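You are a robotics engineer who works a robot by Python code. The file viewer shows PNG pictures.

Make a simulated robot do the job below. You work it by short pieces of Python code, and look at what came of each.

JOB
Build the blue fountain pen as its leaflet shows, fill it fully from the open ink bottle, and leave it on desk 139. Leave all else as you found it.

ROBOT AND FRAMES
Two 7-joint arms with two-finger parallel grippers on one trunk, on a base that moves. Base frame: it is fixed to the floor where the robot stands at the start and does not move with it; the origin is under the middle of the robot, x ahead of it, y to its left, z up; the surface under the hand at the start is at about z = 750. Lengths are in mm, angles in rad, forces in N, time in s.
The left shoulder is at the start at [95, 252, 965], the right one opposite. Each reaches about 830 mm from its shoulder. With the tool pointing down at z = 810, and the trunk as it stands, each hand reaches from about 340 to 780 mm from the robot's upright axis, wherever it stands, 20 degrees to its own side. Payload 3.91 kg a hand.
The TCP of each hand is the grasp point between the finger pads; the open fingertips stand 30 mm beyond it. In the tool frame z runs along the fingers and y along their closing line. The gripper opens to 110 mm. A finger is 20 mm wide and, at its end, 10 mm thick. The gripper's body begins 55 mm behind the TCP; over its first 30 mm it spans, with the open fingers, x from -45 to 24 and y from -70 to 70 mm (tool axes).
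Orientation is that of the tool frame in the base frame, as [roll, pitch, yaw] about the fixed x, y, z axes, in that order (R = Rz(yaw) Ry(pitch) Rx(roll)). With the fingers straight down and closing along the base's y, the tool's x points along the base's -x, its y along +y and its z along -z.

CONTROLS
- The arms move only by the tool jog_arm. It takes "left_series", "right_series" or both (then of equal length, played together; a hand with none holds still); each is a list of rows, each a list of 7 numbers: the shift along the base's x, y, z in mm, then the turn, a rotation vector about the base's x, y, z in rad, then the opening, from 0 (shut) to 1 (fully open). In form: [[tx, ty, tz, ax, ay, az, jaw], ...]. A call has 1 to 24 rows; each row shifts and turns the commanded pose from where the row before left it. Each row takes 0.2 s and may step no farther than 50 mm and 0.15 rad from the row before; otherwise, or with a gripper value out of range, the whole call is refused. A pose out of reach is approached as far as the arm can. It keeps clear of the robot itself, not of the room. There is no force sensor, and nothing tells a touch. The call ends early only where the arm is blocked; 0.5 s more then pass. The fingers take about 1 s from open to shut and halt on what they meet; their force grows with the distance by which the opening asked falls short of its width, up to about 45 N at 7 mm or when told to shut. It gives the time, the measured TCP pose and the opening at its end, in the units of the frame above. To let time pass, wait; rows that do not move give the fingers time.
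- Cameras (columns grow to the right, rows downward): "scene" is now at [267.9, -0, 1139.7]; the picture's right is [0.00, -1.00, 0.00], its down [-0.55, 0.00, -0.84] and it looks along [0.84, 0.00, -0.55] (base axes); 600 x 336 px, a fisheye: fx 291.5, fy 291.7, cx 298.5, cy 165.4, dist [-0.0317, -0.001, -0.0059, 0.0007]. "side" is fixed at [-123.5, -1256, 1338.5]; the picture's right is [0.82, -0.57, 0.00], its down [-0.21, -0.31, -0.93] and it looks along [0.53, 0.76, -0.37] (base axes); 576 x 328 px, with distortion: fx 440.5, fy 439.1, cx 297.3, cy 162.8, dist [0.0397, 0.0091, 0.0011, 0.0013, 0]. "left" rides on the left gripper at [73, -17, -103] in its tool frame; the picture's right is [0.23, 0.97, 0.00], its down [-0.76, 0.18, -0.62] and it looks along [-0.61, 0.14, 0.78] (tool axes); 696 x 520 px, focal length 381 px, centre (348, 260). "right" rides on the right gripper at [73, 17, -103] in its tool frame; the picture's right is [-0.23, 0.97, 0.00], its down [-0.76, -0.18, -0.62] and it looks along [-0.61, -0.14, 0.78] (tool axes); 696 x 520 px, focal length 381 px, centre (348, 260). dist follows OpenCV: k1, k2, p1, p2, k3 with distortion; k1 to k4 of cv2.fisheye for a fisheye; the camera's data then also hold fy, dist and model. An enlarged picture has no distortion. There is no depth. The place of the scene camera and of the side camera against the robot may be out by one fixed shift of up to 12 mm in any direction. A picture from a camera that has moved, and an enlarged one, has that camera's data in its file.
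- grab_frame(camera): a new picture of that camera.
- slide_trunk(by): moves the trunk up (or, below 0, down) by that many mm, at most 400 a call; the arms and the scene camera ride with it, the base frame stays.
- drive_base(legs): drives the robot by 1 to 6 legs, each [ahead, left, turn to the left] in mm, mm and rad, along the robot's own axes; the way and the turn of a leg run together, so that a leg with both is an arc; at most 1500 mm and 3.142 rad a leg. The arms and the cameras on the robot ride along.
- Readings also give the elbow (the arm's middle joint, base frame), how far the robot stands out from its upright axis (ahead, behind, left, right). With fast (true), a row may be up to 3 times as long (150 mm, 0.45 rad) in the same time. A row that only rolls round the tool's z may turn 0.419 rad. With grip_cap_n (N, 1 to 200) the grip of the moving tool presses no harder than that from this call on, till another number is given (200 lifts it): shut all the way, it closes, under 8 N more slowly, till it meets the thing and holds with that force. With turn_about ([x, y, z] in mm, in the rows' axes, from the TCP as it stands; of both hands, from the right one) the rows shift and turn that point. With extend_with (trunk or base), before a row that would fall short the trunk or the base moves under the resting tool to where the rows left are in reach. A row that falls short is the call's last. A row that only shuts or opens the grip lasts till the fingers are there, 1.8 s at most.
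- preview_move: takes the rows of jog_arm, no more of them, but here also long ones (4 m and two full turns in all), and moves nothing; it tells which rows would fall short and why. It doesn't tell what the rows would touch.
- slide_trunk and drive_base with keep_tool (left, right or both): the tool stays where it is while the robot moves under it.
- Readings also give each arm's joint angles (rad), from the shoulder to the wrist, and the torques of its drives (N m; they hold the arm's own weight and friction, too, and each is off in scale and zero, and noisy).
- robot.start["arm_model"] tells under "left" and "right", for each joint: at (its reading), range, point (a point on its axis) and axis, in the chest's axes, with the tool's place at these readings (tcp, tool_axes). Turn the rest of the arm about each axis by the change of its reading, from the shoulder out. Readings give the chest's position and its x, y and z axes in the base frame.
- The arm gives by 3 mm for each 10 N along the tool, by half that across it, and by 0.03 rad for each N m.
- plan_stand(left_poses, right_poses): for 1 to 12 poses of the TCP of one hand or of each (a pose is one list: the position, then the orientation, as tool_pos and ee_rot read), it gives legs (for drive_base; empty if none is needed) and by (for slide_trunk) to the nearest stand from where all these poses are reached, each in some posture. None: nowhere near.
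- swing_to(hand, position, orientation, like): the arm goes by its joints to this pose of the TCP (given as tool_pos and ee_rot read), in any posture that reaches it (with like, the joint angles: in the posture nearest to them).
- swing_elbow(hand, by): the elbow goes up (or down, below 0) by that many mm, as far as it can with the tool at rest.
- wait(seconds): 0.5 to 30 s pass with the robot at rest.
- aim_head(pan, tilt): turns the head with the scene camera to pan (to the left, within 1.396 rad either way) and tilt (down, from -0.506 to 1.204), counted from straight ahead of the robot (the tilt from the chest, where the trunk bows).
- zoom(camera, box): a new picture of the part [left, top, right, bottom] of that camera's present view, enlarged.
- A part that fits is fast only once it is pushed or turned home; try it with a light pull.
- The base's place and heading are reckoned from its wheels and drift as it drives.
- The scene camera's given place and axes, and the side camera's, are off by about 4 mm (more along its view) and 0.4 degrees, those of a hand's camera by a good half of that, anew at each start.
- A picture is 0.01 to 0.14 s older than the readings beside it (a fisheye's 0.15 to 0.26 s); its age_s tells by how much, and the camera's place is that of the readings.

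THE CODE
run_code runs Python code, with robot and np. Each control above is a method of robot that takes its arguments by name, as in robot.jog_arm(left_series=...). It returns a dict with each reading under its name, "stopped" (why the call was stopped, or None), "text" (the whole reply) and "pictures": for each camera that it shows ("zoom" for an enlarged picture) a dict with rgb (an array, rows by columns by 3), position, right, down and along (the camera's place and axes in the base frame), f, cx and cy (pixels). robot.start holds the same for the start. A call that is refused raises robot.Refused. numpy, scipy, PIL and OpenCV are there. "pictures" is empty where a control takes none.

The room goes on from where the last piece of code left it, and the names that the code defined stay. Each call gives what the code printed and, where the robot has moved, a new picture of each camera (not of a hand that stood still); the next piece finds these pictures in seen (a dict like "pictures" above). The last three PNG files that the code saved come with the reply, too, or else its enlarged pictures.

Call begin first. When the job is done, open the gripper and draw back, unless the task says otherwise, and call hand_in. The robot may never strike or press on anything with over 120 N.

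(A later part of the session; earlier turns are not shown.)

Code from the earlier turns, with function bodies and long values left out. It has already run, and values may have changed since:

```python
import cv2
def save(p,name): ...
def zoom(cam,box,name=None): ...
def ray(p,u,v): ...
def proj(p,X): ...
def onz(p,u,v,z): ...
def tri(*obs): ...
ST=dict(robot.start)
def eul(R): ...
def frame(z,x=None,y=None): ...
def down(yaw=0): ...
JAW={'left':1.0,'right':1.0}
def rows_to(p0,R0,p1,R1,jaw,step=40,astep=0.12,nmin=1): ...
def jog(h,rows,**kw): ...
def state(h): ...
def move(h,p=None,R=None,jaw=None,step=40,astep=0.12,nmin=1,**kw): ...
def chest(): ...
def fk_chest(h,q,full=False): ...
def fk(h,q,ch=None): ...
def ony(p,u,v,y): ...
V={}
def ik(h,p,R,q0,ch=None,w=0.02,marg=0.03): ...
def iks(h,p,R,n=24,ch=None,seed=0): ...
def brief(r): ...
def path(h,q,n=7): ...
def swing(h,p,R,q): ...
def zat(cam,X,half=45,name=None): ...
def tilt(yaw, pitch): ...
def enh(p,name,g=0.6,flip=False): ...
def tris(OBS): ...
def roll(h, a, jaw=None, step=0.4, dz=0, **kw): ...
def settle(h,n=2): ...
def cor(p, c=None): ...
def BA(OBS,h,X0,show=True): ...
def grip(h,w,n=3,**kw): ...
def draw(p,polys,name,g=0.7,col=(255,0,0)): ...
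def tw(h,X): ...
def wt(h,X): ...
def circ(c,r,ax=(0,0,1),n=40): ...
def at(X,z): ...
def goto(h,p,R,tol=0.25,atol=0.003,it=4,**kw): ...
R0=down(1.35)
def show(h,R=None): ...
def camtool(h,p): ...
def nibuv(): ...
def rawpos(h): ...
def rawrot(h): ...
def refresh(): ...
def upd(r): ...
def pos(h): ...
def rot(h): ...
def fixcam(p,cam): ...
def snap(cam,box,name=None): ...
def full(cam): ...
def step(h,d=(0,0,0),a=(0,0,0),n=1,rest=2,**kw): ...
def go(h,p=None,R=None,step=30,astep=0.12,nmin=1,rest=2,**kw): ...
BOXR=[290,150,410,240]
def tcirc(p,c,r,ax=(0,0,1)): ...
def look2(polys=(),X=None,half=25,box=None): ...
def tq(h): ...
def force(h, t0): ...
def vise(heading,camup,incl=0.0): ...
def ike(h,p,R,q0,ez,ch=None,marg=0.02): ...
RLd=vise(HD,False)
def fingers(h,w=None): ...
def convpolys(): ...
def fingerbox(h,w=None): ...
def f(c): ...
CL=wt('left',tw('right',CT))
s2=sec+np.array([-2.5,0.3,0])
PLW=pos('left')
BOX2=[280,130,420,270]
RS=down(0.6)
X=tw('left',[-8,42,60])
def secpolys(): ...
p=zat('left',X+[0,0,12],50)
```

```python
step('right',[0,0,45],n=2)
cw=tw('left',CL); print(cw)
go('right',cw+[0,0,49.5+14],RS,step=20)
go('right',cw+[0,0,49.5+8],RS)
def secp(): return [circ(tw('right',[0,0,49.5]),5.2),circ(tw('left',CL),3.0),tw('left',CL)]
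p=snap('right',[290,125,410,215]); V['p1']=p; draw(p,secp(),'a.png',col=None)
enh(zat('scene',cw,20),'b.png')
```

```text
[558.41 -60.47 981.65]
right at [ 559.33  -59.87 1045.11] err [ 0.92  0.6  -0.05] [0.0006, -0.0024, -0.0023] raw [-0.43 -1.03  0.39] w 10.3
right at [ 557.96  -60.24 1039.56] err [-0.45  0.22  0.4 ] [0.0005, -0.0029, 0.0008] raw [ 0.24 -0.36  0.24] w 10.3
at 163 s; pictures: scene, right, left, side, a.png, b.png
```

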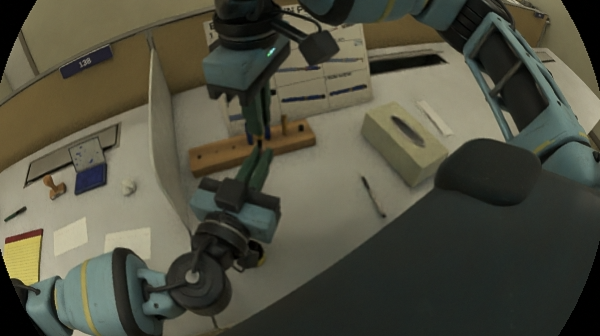

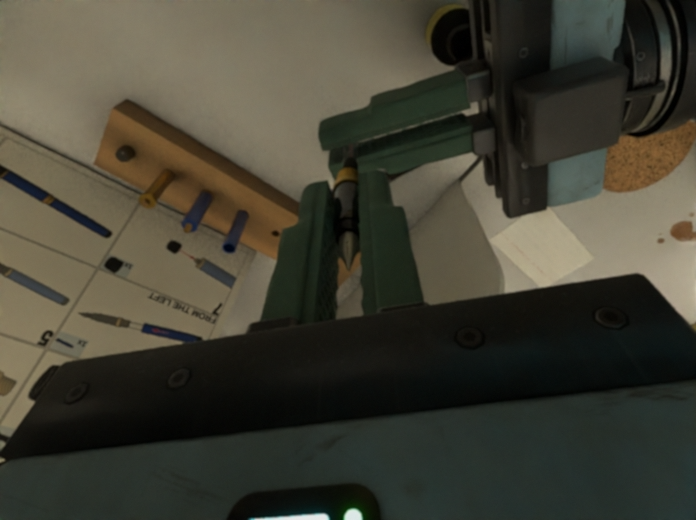

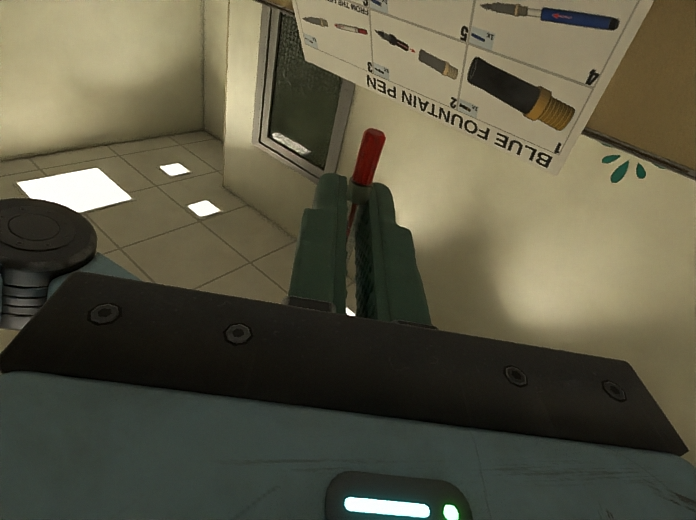

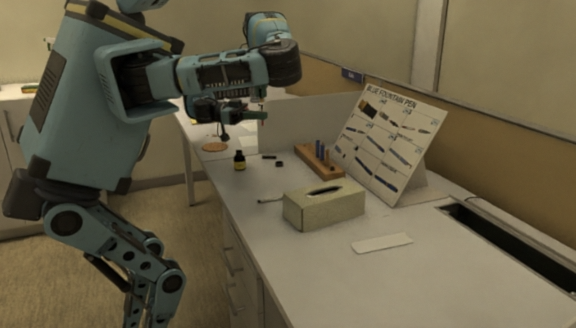

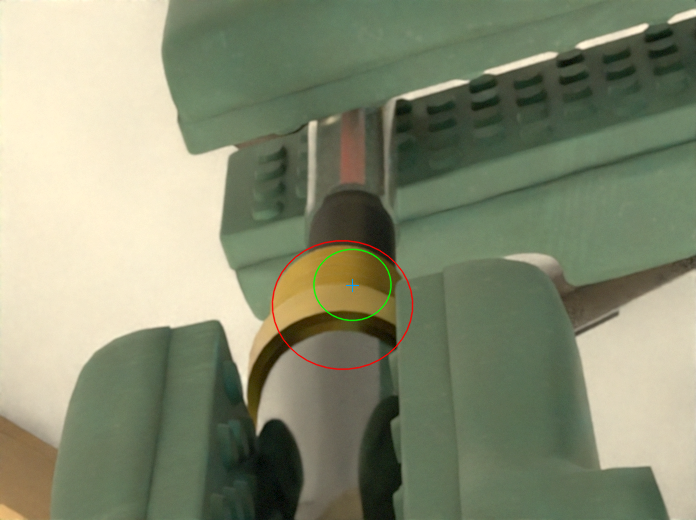

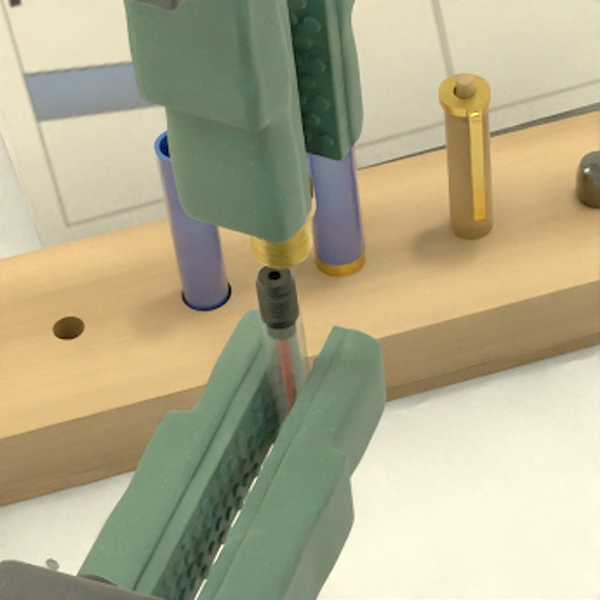

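```python
def offs(X,*views):
    # views: (picture, pixel on the held part's axis, pixel on the target's axis); gives held minus target in xy
    A=[];b=[]
    for p,ua,ub in views:
        q=cor(p); o,da=ray(q,*ua); _,db=ray(q,*ub); r=np.linalg.norm((np.array(X)-o)[:2])
        aa=np.arctan2(da[1],da[0]); ab=np.arctan2(db[1],db[0]); d=(aa-ab+np.pi)%(2*np.pi)-np.pi
        A.append([-np.sin(ab),np.cos(ab)]); b.append(d*r)
    print('lateral',np.round(b,2),np.round(A,2).tolist())
    return np.r_[np.linalg.lstsq(np.array(A),np.array(b),rcond=None)[0],0]
step('right',RS.apply([-1.8,0.6,3.5]),n=2); print(tw('right',[0,0,49.5])-tw('left',CL))
p=snap('right',[290,125,410,215]); draw(p,secp(),'a.png',col=None)
s=zat('scene',cw,20); enh(s,'b.png')
```

```text
[-1.29 -0.26  3.45]
at 164 s; pictures: scene, right, side, a.png, b.png
```

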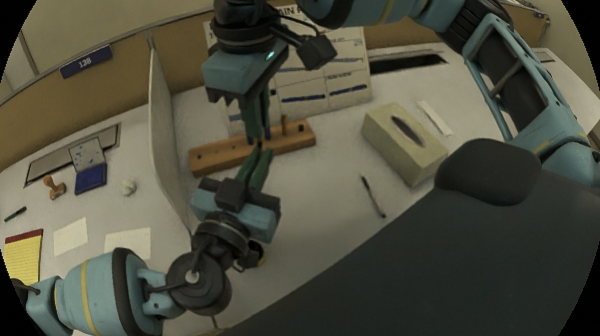

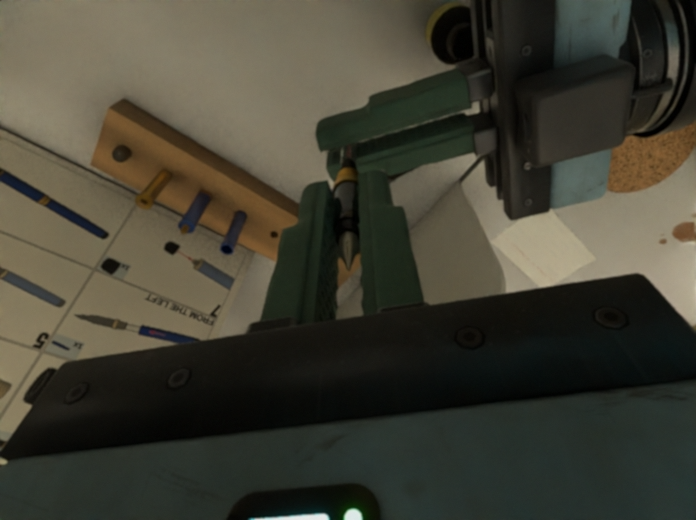

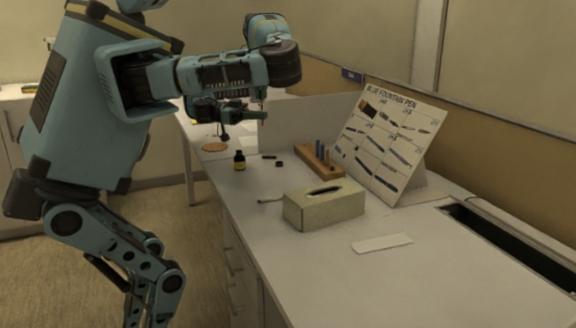

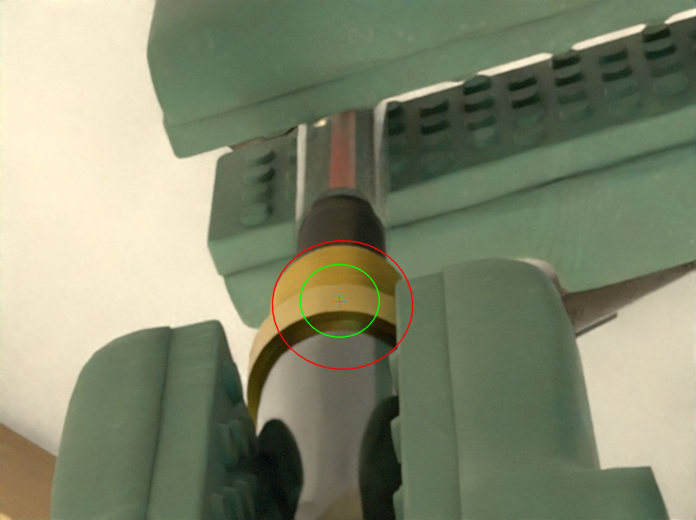

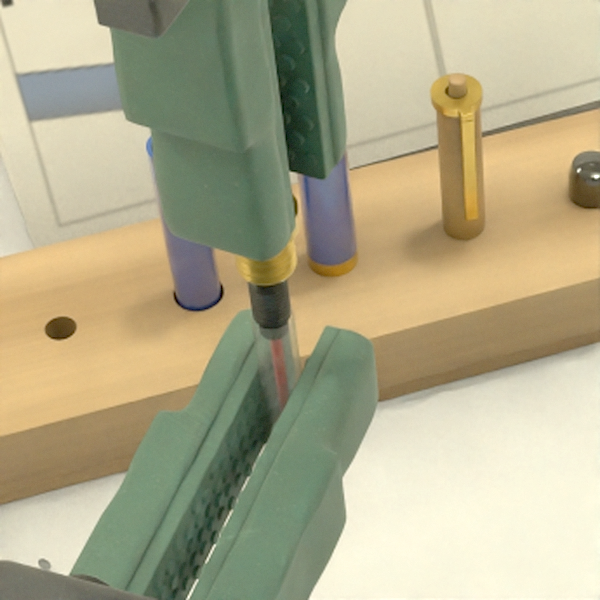

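```python
t0=tq('right'); tl0=tq('left')
def rel(): return tw('right',[0,0,49.5])-tw('left',CL)
for i in range(6):
    step('right',[0,0,-1.5]); f=force('right',t0); print(rel(),f,force('left',tl0))
    if f[2]>5: break
p=snap('right',[290,125,410,215]); draw(p,secp(),'a.png',col=None)
s=zat('scene',cw,20); enh(s,'b.png')
```

```text
[-1.87  0.33  1.02] [-0.75 -1.75  0.78] [ 0.15 -0.7   0.22]
[-1.53  0.28  1.14] [-0.8  -1.16  1.71] [ 1.22 -2.92 -3.48]
[-1.31  0.48  1.47] [-0.26 -0.88  3.92] [ 0.47 -1.48 -4.9 ]
[-1.36  0.43  1.33] [-0.92 -1.37  6.22] [-0.3   0.52 -6.35]
at 167 s; pictures: scene, right, left, side, a.png, b.png
```

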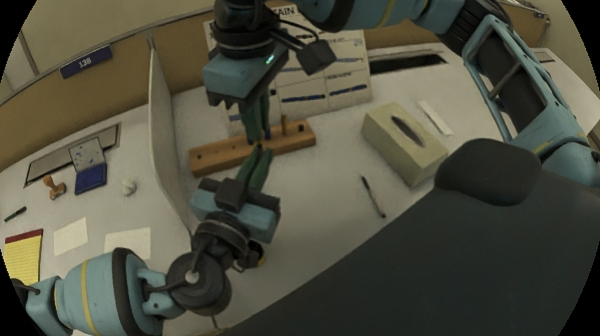

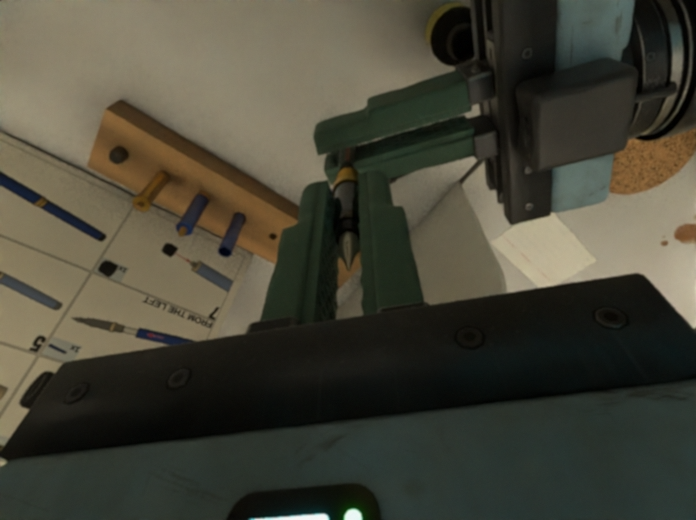

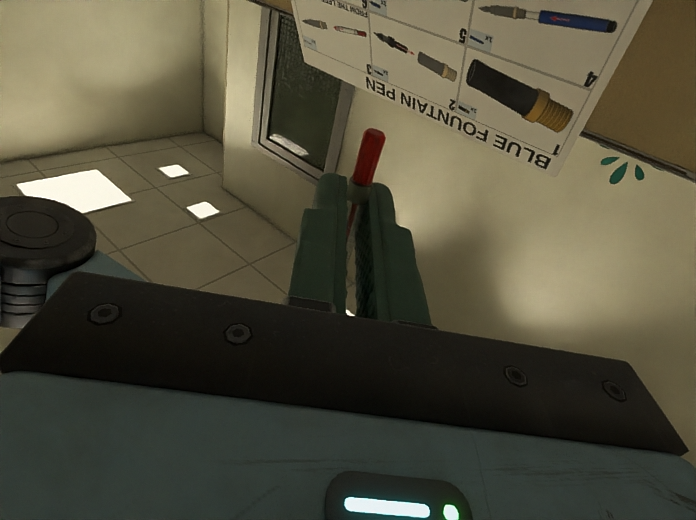

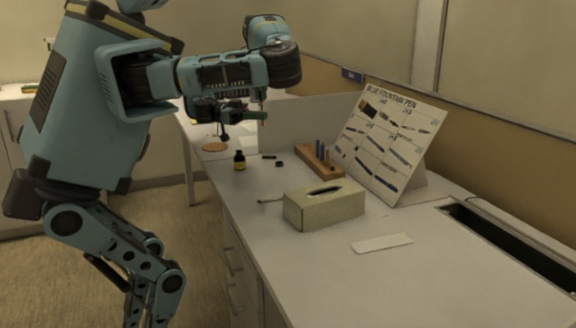

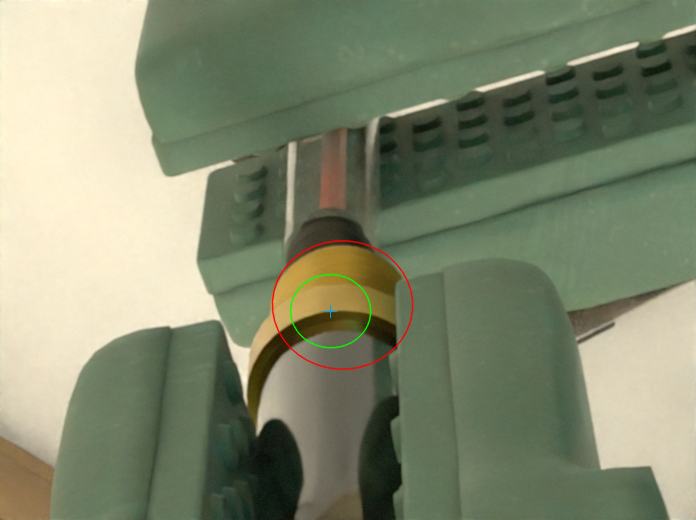

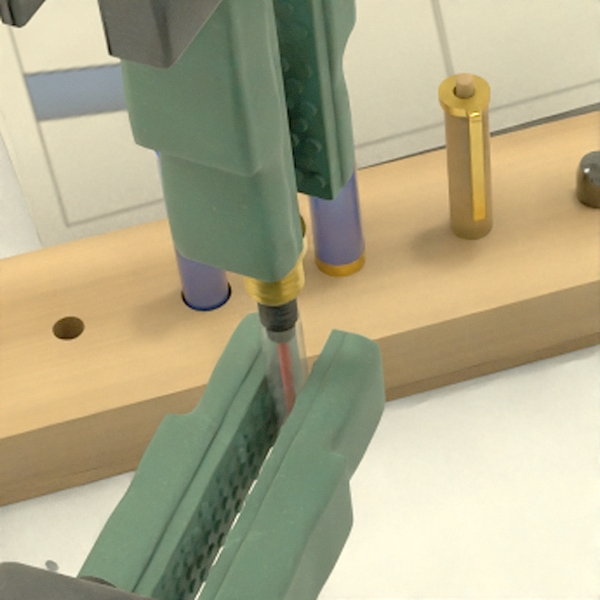

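```python
step('right',RS.apply([0,-0.8,-3.5]),n=2); print(rel(),force('right',t0))
p=snap('right',[290,125,410,215]); draw(p,secp(),'a.png',col=None)
for i in range(4):
    step('right',[0,0,-1.5]); f=force('right',t0); print(rel(),f,force('left',tl0))
    if f[2]>5: break
p=snap('right',[290,125,410,215]); draw(p,secp(),'b.png',col=None)
s=zat('scene',cw,20); enh(s,'c.png')
```

```text
[ 0.07 -0.52 -1.34] [ 1.43  1.61 -1.06]
[-0.21 -0.5  -1.68] [ 0.58 -0.68  0.86] [-0.87 -2.49 -0.43]
[-0.05 -1.   -2.15] [-0.92 -2.72  1.21] [-0.88 -1.48 -0.16]
[-0.24  0.2  -4.61] [ 1.46  0.6  -0.27] [-0.52 -0.8  -0.31]
[-0.13 -0.2  -5.38] [ 1.32 -1.32  0.9 ] [-0.86 -1.2  -1.7 ]
at 170 s; pictures: scene, right, left, side, a.png, b.png, c.png
```

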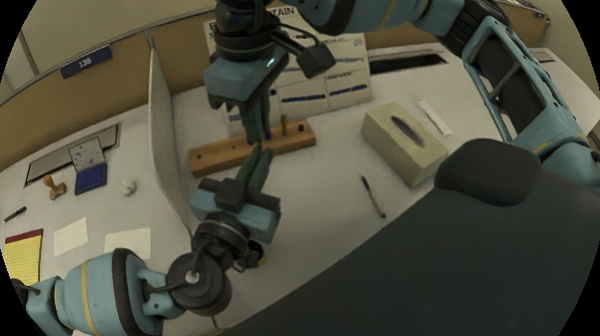

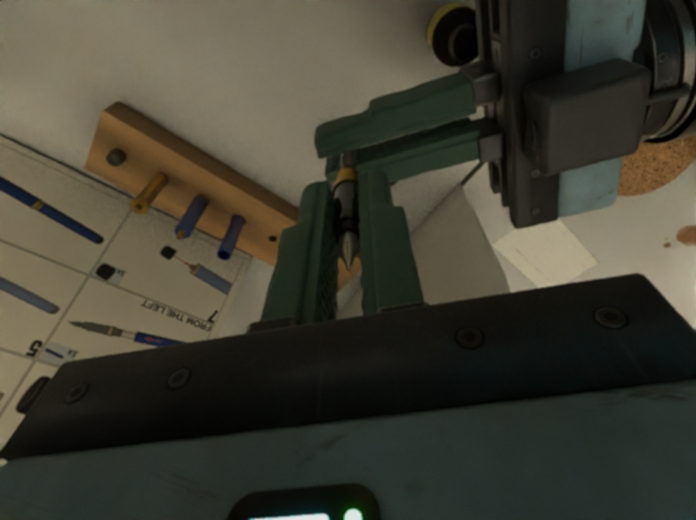

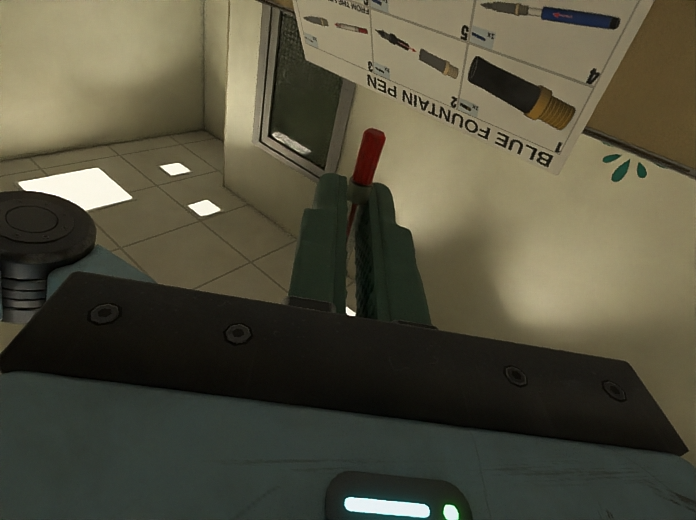

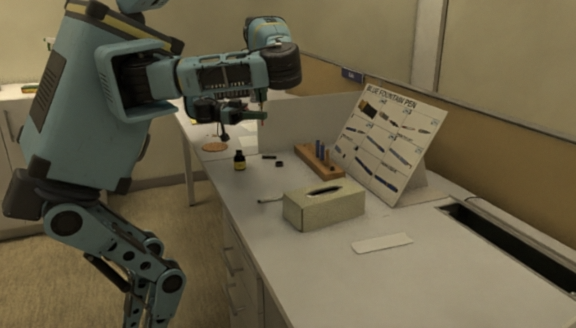

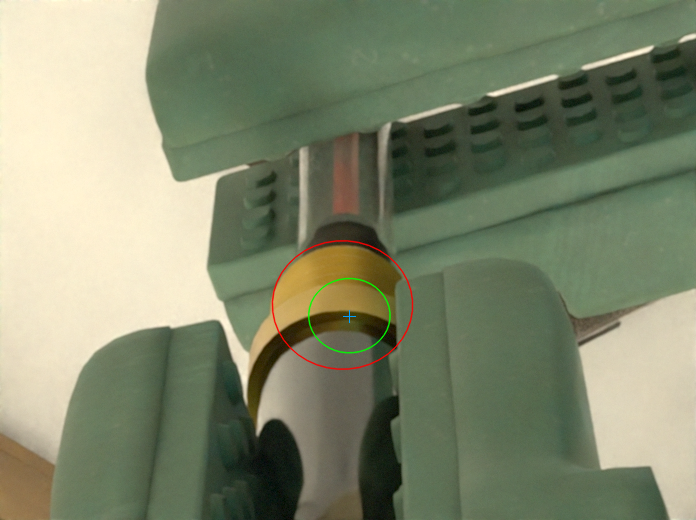

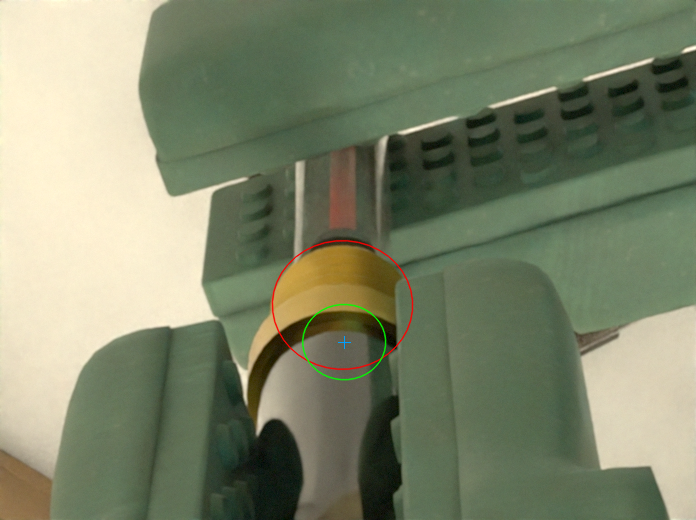

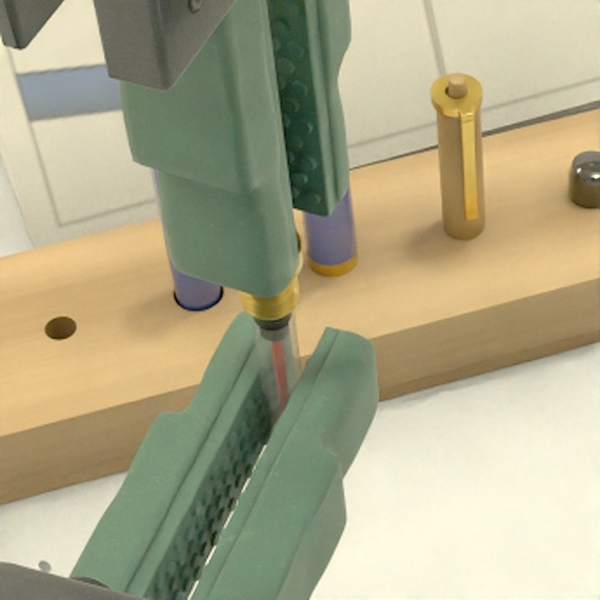

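```python
for i in range(6):
    step('right',[0,0,-1.2]); f=force('right',t0); print(rel(),f,force('left',tl0))
    if f[2]>5: break
p=snap('right',[290,125,410,215]); draw(p,secp(),'b.png',col=None)
s=zat('scene',cw,20); enh(s,'c.png'); state('right'); print(tq('right'))
```

```text
[-0.13 -0.2  -5.38] [ 0.27 -2.32  3.25] [-0.36 -1.68 -2.91]
[ 0.6   0.72 -5.35] [ 1.24 -2.94  2.93] [-0.57 -0.78 -2.91]
[ 0.12  0.46 -4.64] [ 1.14 -0.86  4.12] [-1.97  1.6  -4.62]
[-0.41 -0.32 -5.36] [ 0.4  -1.24  7.4 ] [-0.1 -0.4 -9.1]
right [ 559.23  -59.19 1024.01] [-3.141, 0.005, -2.543] w 10.3 q [2.157, 0.707, -1.396, 2.007, -1.403, 1.751, -2.421] elb [457.3, -345.5, 1151.0]
[12.74  0.07  5.48 -0.8   0.07 -0.17 -0.01]
at 173 s; pictures: scene, left, side, b.png, c.png
```

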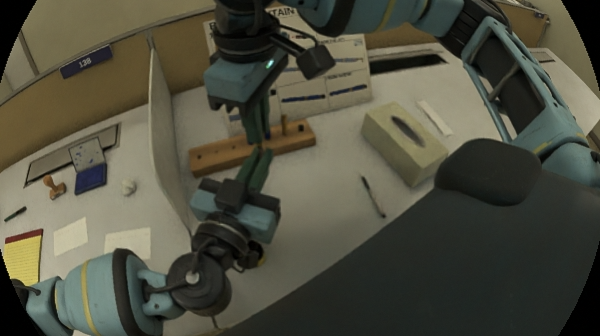

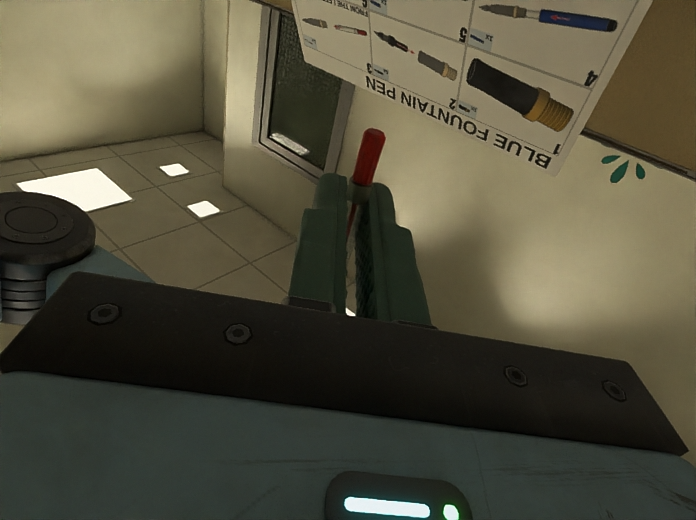

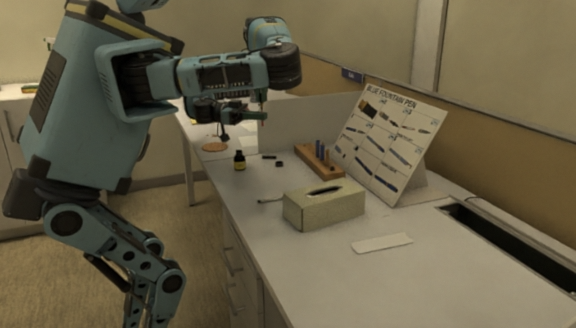

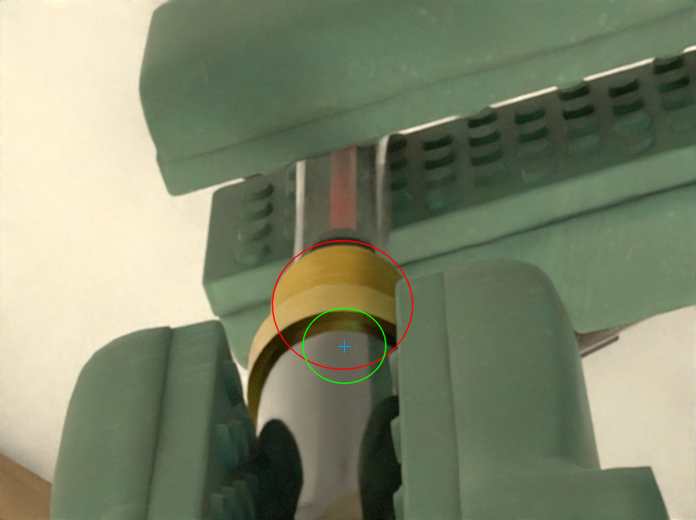

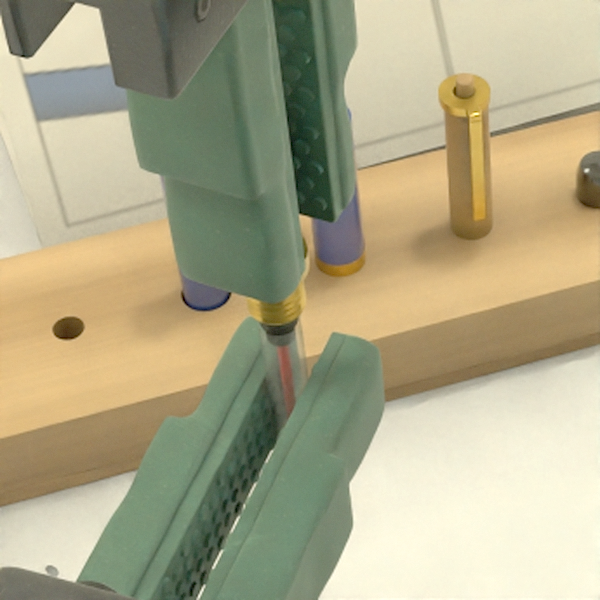

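```python
def turn(h,a,dz=0,rest=1,st=0.3):
    n=int(np.ceil(abs(a)/st)); J=float(JAW[h])
    return jog(h,[[0,0,-dz/n,0,0,-a/n,J]]*n+[[0,0,0,0,0,0,J]]*rest)
def rep(): print('q7',ST['right_joint angles'][6],'rel',rel(),'F',force('right',t0),'FL',force('left',tl0),'t7',tq('right')[4:],'tl',tq('left')[4:],ST['right_width'],ST['left_width'])
rep()
for i in range(6):
    turn('right',0.8); rep()
    if abs(tq('right')[6])>0.15: break
s=zat('scene',cw,20); enh(s,'c.png')
p=snap('right',[290,125,410,215]); draw(p,secp(),'b.png',col=None)
```

```text
q7 -2.421 rel [-0.41 -0.32 -5.36] F [ 0.4  -1.24  7.4 ] FL [-0.1 -0.4 -9.1] t7 [ 0.07 -0.17 -0.01] tl [-2.11 -0.19 -0.07] 10.3 6.4
q7 -1.63 rel [-0.22  0.01 -5.15] F [ 0.12  0.97 10.14] FL [-0.79 -1.9  -8.98] t7 [-0.2   0.23  0.01] tl [-2.59 -0.5   0.04] 10.3 6.4
q7 -0.838 rel [-0.11  0.95 -5.03] F [-0.07  1.25  9.28] FL [ 0.17 -5.74 -8.67] t7 [ 0.09  0.47 -0.03] tl [-2.35 -0.69  0.03] 10.3 6.4
q7 -0.042 rel [ 0.16  0.51 -6.1 ] F [-0.52  1.24 10.06] FL [-2.88 -2.17 -8.5 ] t7 [0.17 0.67 0.03] tl [-2.06 -0.86  0.03] 10.3 6.4
q7 0.749 rel [ 1.37 -0.01 -5.87] F [-3.97 -2.68 10.62] FL [-1.54 -3.99 -7.32] t7 [-0.03  0.7  -0.05] tl [-2.   -0.77  0.03] 10.3 6.4
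q7 1.545 rel [ 1.32  0.04 -5.6 ] F [-1.56 -3.9   9.12] FL [-2.07 -3.41 -6.83] t7 [ 0.54  0.41 -0.02] tl [-2.06 -0.75  0.  ] 10.3 6.4
q7 2.323 rel [ 0.8  -0.21 -5.92] F [-4.79 -7.4  11.95] FL [-2.69  1.23 -6.91] t7 [ 0.39 -0.03  0.03] tl [-2.12 -0.34 -0.02] 10.3 6.4
at 180 s; pictures: scene, right, left, side, c.png, b.png
```

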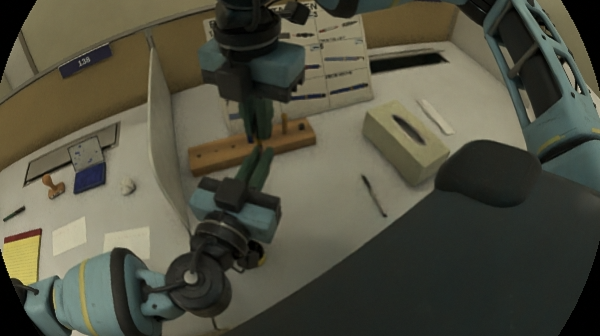

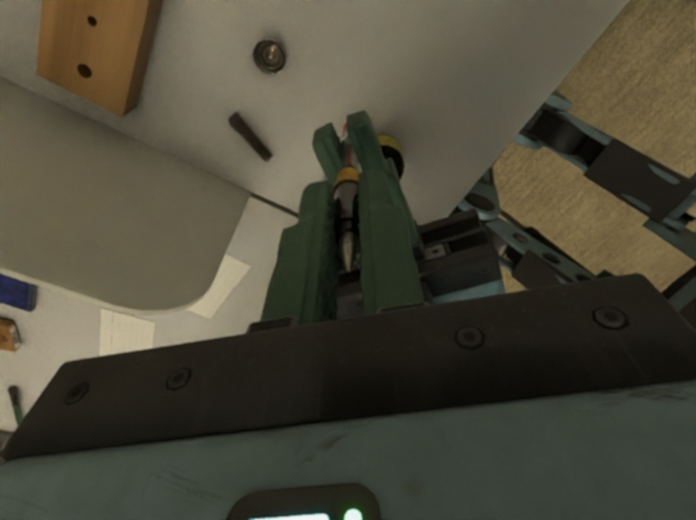

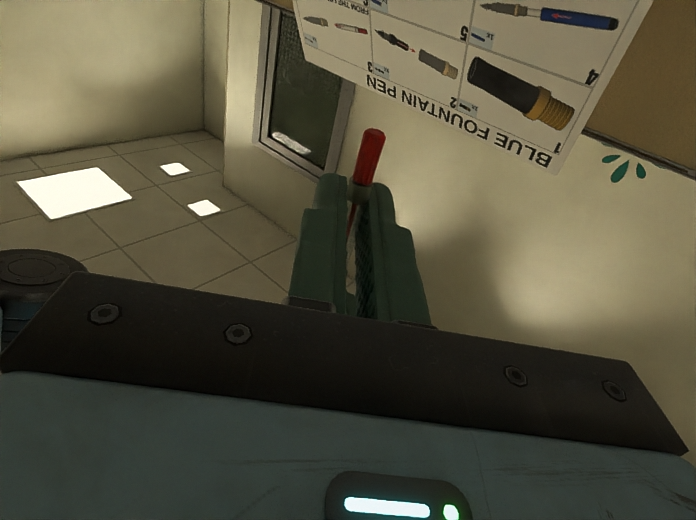

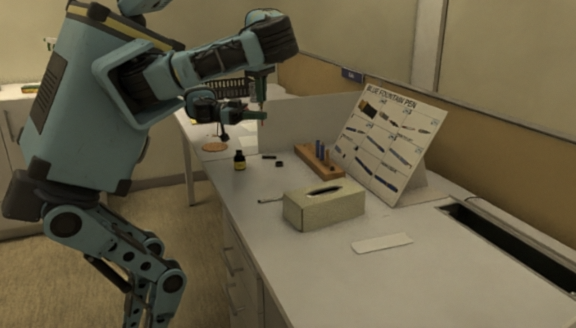

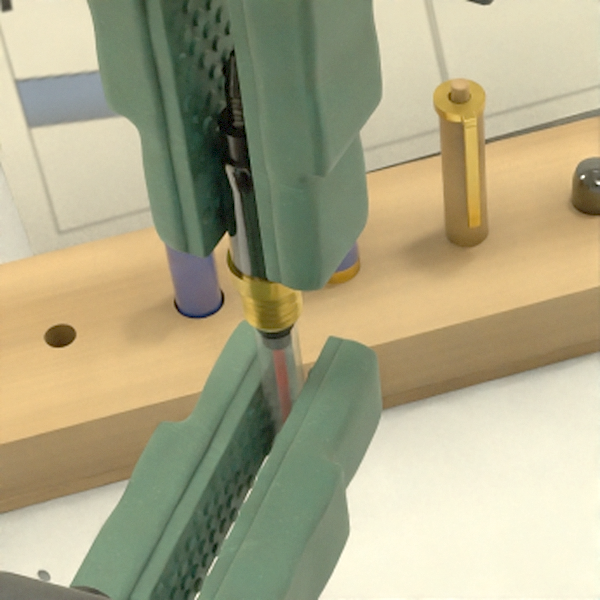

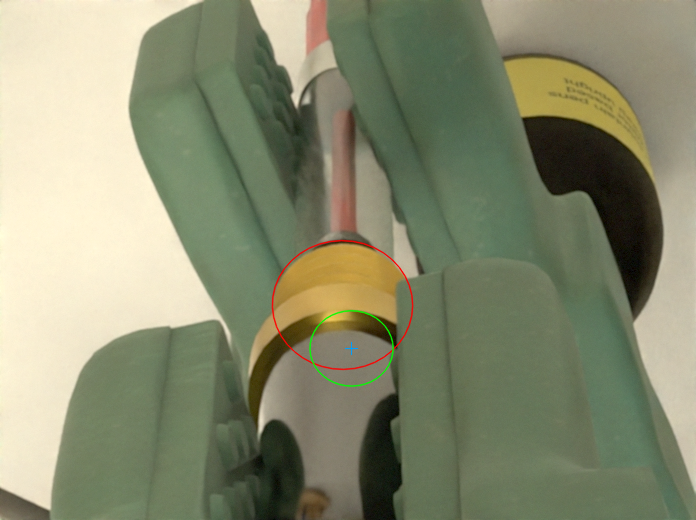

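```python
for i in range(5):
    step('right',[0,0,1.7]); rep()
    if force('left',tl0)[2]>2.5: break
s=zat('scene',cw,20); enh(s,'c.png')
p=snap('right',[290,125,410,215]); draw(p,secp(),'b.png',col=None)
```

```text
q7 2.323 rel [ 1.08 -0.69 -7.05] F [-3.07 -4.98  8.77] FL [-2.54  0.81 -5.53] t7 [ 0.54  0.03 -0.02] tl [-1.76 -0.47 -0.1 ] 10.3 6.4
q7 2.325 rel [-0.04 -0.53 -6.53] F [-4.35 -7.91  7.88] FL [-1.85 -0.2  -3.16] t7 [ 0.51 -0.13 -0.02] tl [-1.4  -0.3  -0.16] 10.3 6.4
q7 2.325 rel [ 1.39 -0.09 -6.63] F [-2.58 -4.33  4.4 ] FL [-2.6  -0.98 -2.14] t7 [ 0.62  0.05 -0.02] tl [-1.1  -0.41 -0.08] 10.3 6.4
q7 2.321 rel [ 1.24  0.45 -7.17] F [-2.33 -2.65  1.1 ] FL [-1.42 -3.02  2.62] t7 [0.47 0.25 0.  ] tl [-0.35 -0.53 -0.05] 10.3 6.4
at 183 s; pictures: scene, left, side, c.png, b.png
```

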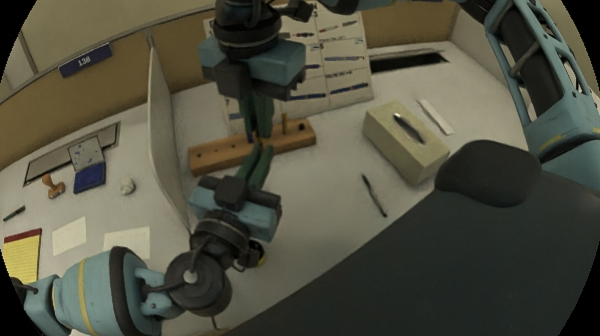

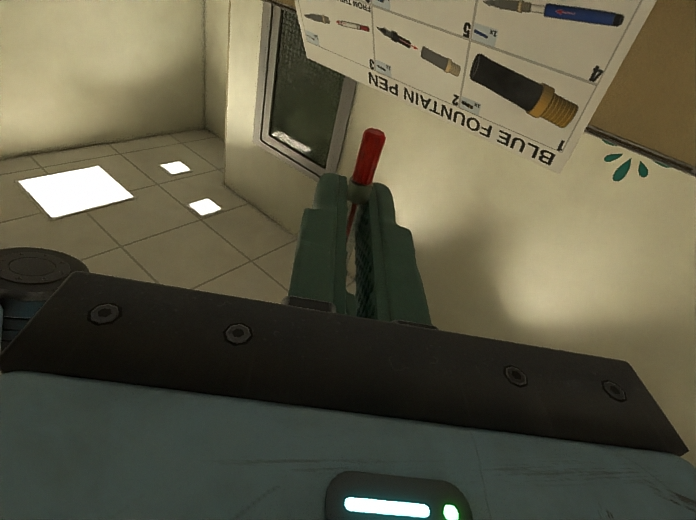

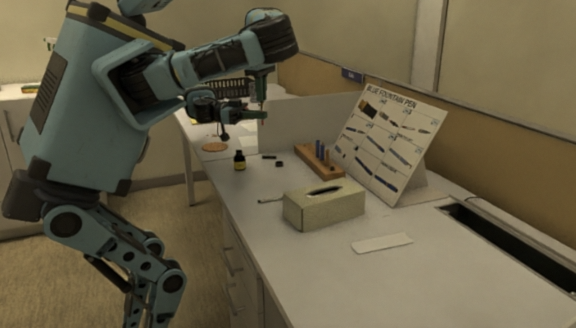

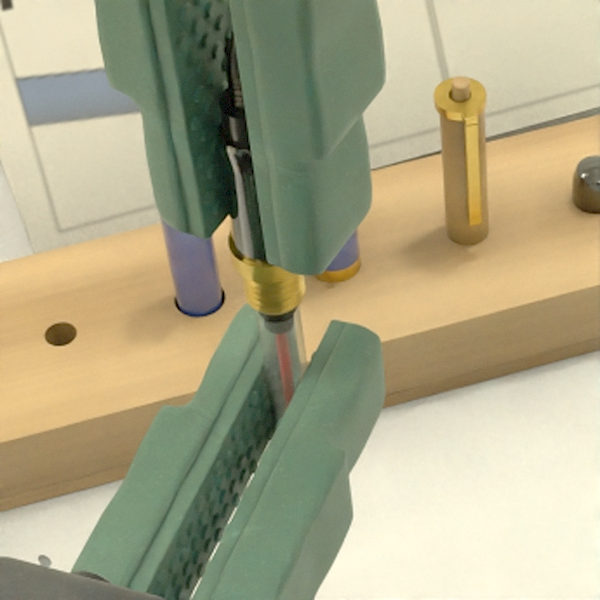

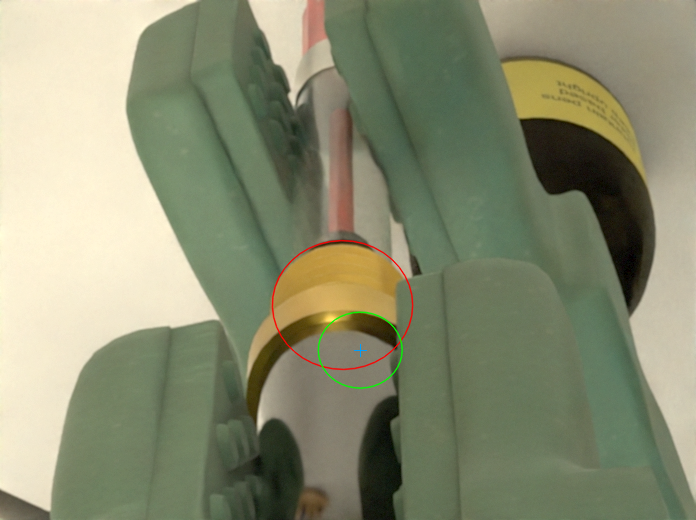

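```python
step('right',[0,0,-1.2])
grip('right',26,n=2); rep()
turn('right',-4.7,rest=2,st=0.4); t0=tq('right'); tl0=tq('left'); rep(); state('right'); print((rot('right').apply([0,0,1])),rot('left').apply([1,0,0]))
s=zat('scene',cw,20); enh(s,'c.png')
p=snap('right',BOX2); draw(p,[circ(tw('right',[0,0,z]),r) for z,r in((49.5,5.2),(35.7,6.6),(10,5.3))],'b.png',col=None)
```

```text
right width 26.5 [ 559.53  -60.15 1025.82]
q7 2.321 rel [-0.02 -0.91 -5.99] F [-6.86 -6.29  3.28] FL [ 0.88  0.45 -0.08] t7 [ 0.   -0.01 -0.04] tl [-0.86 -0.14 -0.01] 26.5 6.4
q7 -2.321 rel [-0.87 -0.81 -4.23] F [0. 0. 0.] FL [0. 0. 0.] t7 [-0.03 -0.12  0.02] tl [-0.82 -0.16 -0.1 ] 26.5 6.4
right [ 559.04  -59.87 1027.72] [3.138, 0.003, -2.64] w 26.5 q [2.147, 0.707, -1.375, 2.007, -1.405, 1.763, -2.321] elb [457.4, -346.9, 1151.0]
[ 0.    0.01 -1.  ] [ 0.  0. -1.]
at 187 s; pictures: scene, right, left, side, c.png, b.png
```

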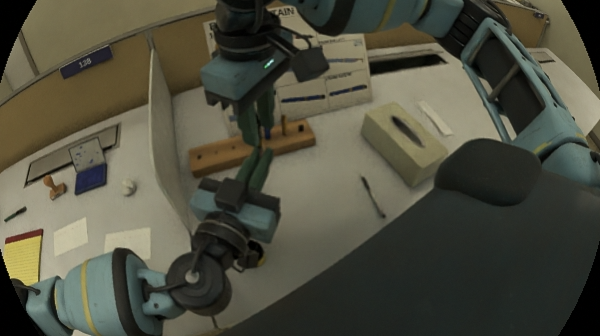

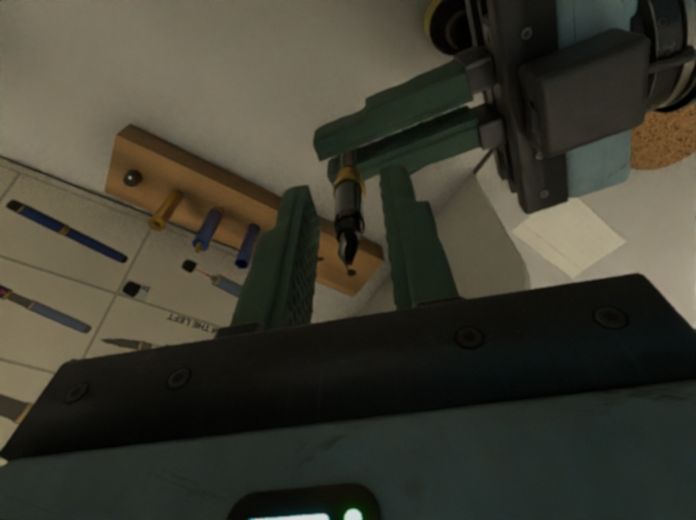

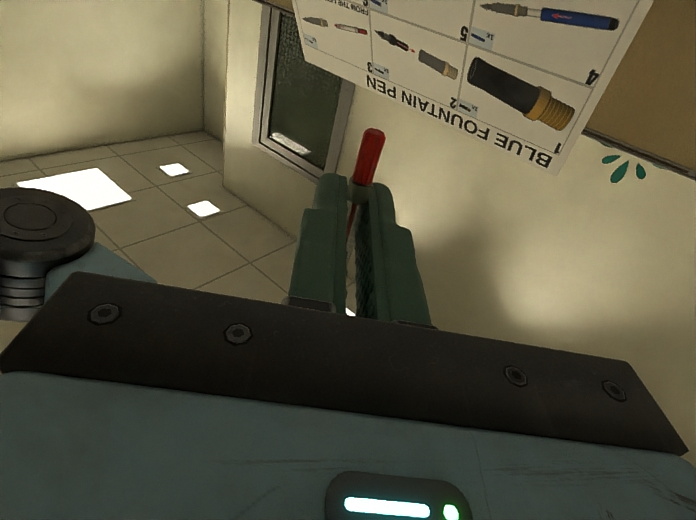

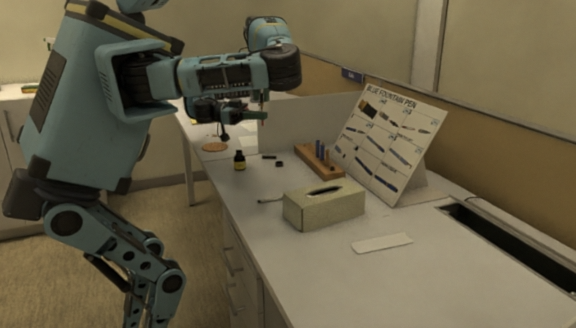

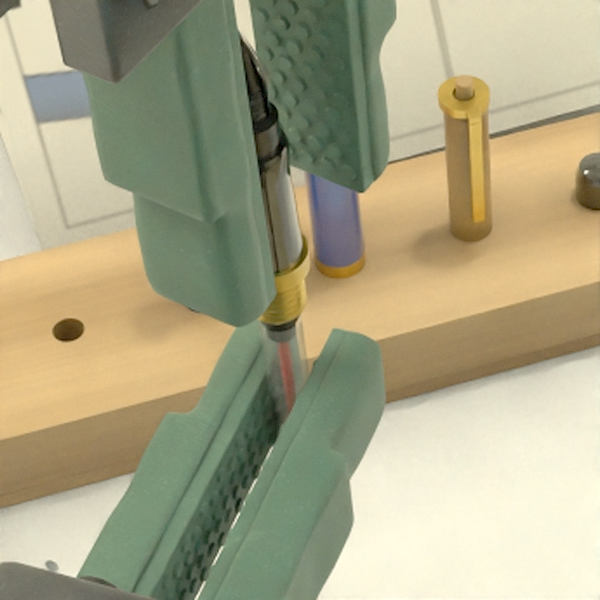

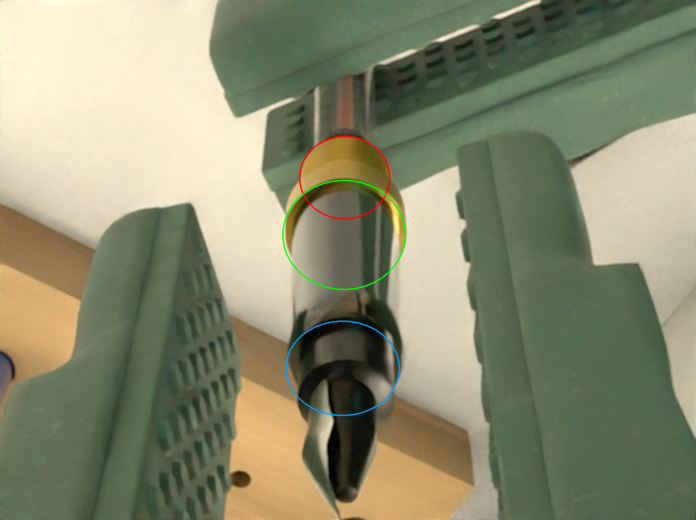

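```python
step('right',[0.7,0.6,-2.0])
t0=tq('right'); tl0=tq('left')
grip('right',0,n=2,grip_cap_n=22); rep()
BOXL=[335,115,405,215]
def knobpic(): return snap('left',BOXL)['rgb']
def nibpic(): return snap('right',[305,160,395,280])['rgb']
def sheet(ims,name,w=230):
    rows=[]
    for row in ims:
        rows.append(np.hstack([cv2.resize((np.clip(a[:,174:522]/np.percentile(a,99),0,1)**0.6*255).astype(np.uint8),(w,int(w*520/348))) for a in row]))
    save(np.vstack(rows),name)
A=[knobpic()];B=[nibpic()]
for i in range(6):
    turn('right',0.78,dz=0.15); rep(); A.append(knobpic()); B.append(nibpic())
    if abs(tq('right')[6]-t0[6])>0.12: break
sheet([A,B],'a.png',170)
s=zat('scene',cw,20); enh(s,'c.png')
```

```text
right width 10.7 [ 559.76  -59.53 1024.98]
q7 -2.318 rel [ 0.69 -0.44 -7.68] F [ 0.49  0.84 -0.53] FL [ 0.6  -0.87  0.49] t7 [ 0.07 -0.09 -0.02] tl [-0.91 -0.1  -0.04] 10.7 6.4
q7 -1.543 rel [-0.31 -0.72 -7.5 ] F [-0.22  0.87  0.02] FL [ 1.01 -0.89  2.09] t7 [-0.16 -0.12 -0.07] tl [-0.87 -0.08 -0.02] 10.7 6.4
q7 -0.77 rel [ 1.26  0.92 -7.06] F [-1.47  2.2  -2.11] FL [1.16 0.11 0.95] t7 [-0.19  0.09 -0.07] tl [-0.63 -0.19 -0.14] 10.7 6.4
q7 0.007 rel [-0.09 -0.48 -8.44] F [ 0.03  1.46 -0.92] FL [ 1.31 -0.58 -0.26] t7 [-0.19  0.05 -0.05] tl [-0.72 -0.23 -0.11] 10.7 6.4
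q7 0.78 rel [ 0.29 -0.25 -7.72] F [ 0.78  1.55 -4.  ] FL [ 1.01 -2.56  1.39] t7 [0.04 0.05 0.01] tl [-0.55 -0.22 -0.15] 10.7 6.4
q7 1.557 rel [ 0.54 -0.46 -7.98] F [ 0.39  0.54 -3.1 ] FL [ 1.2  -3.82  2.83] t7 [ 0.1   0.09 -0.06] tl [-0.45 -0.19 -0.08] 10.7 6.4
q7 2.334 rel [ 0.55 -0.68 -7.67] F [-1.53  0.17 -1.62] FL [ 0.86 -1.25  2.59] t7 [-0.09  0.21  0.  ] tl [-0.31 -0.3  -0.04] 10.7 6.4
at 196 s; pictures: scene, right, left, side, a.png, c.png
```

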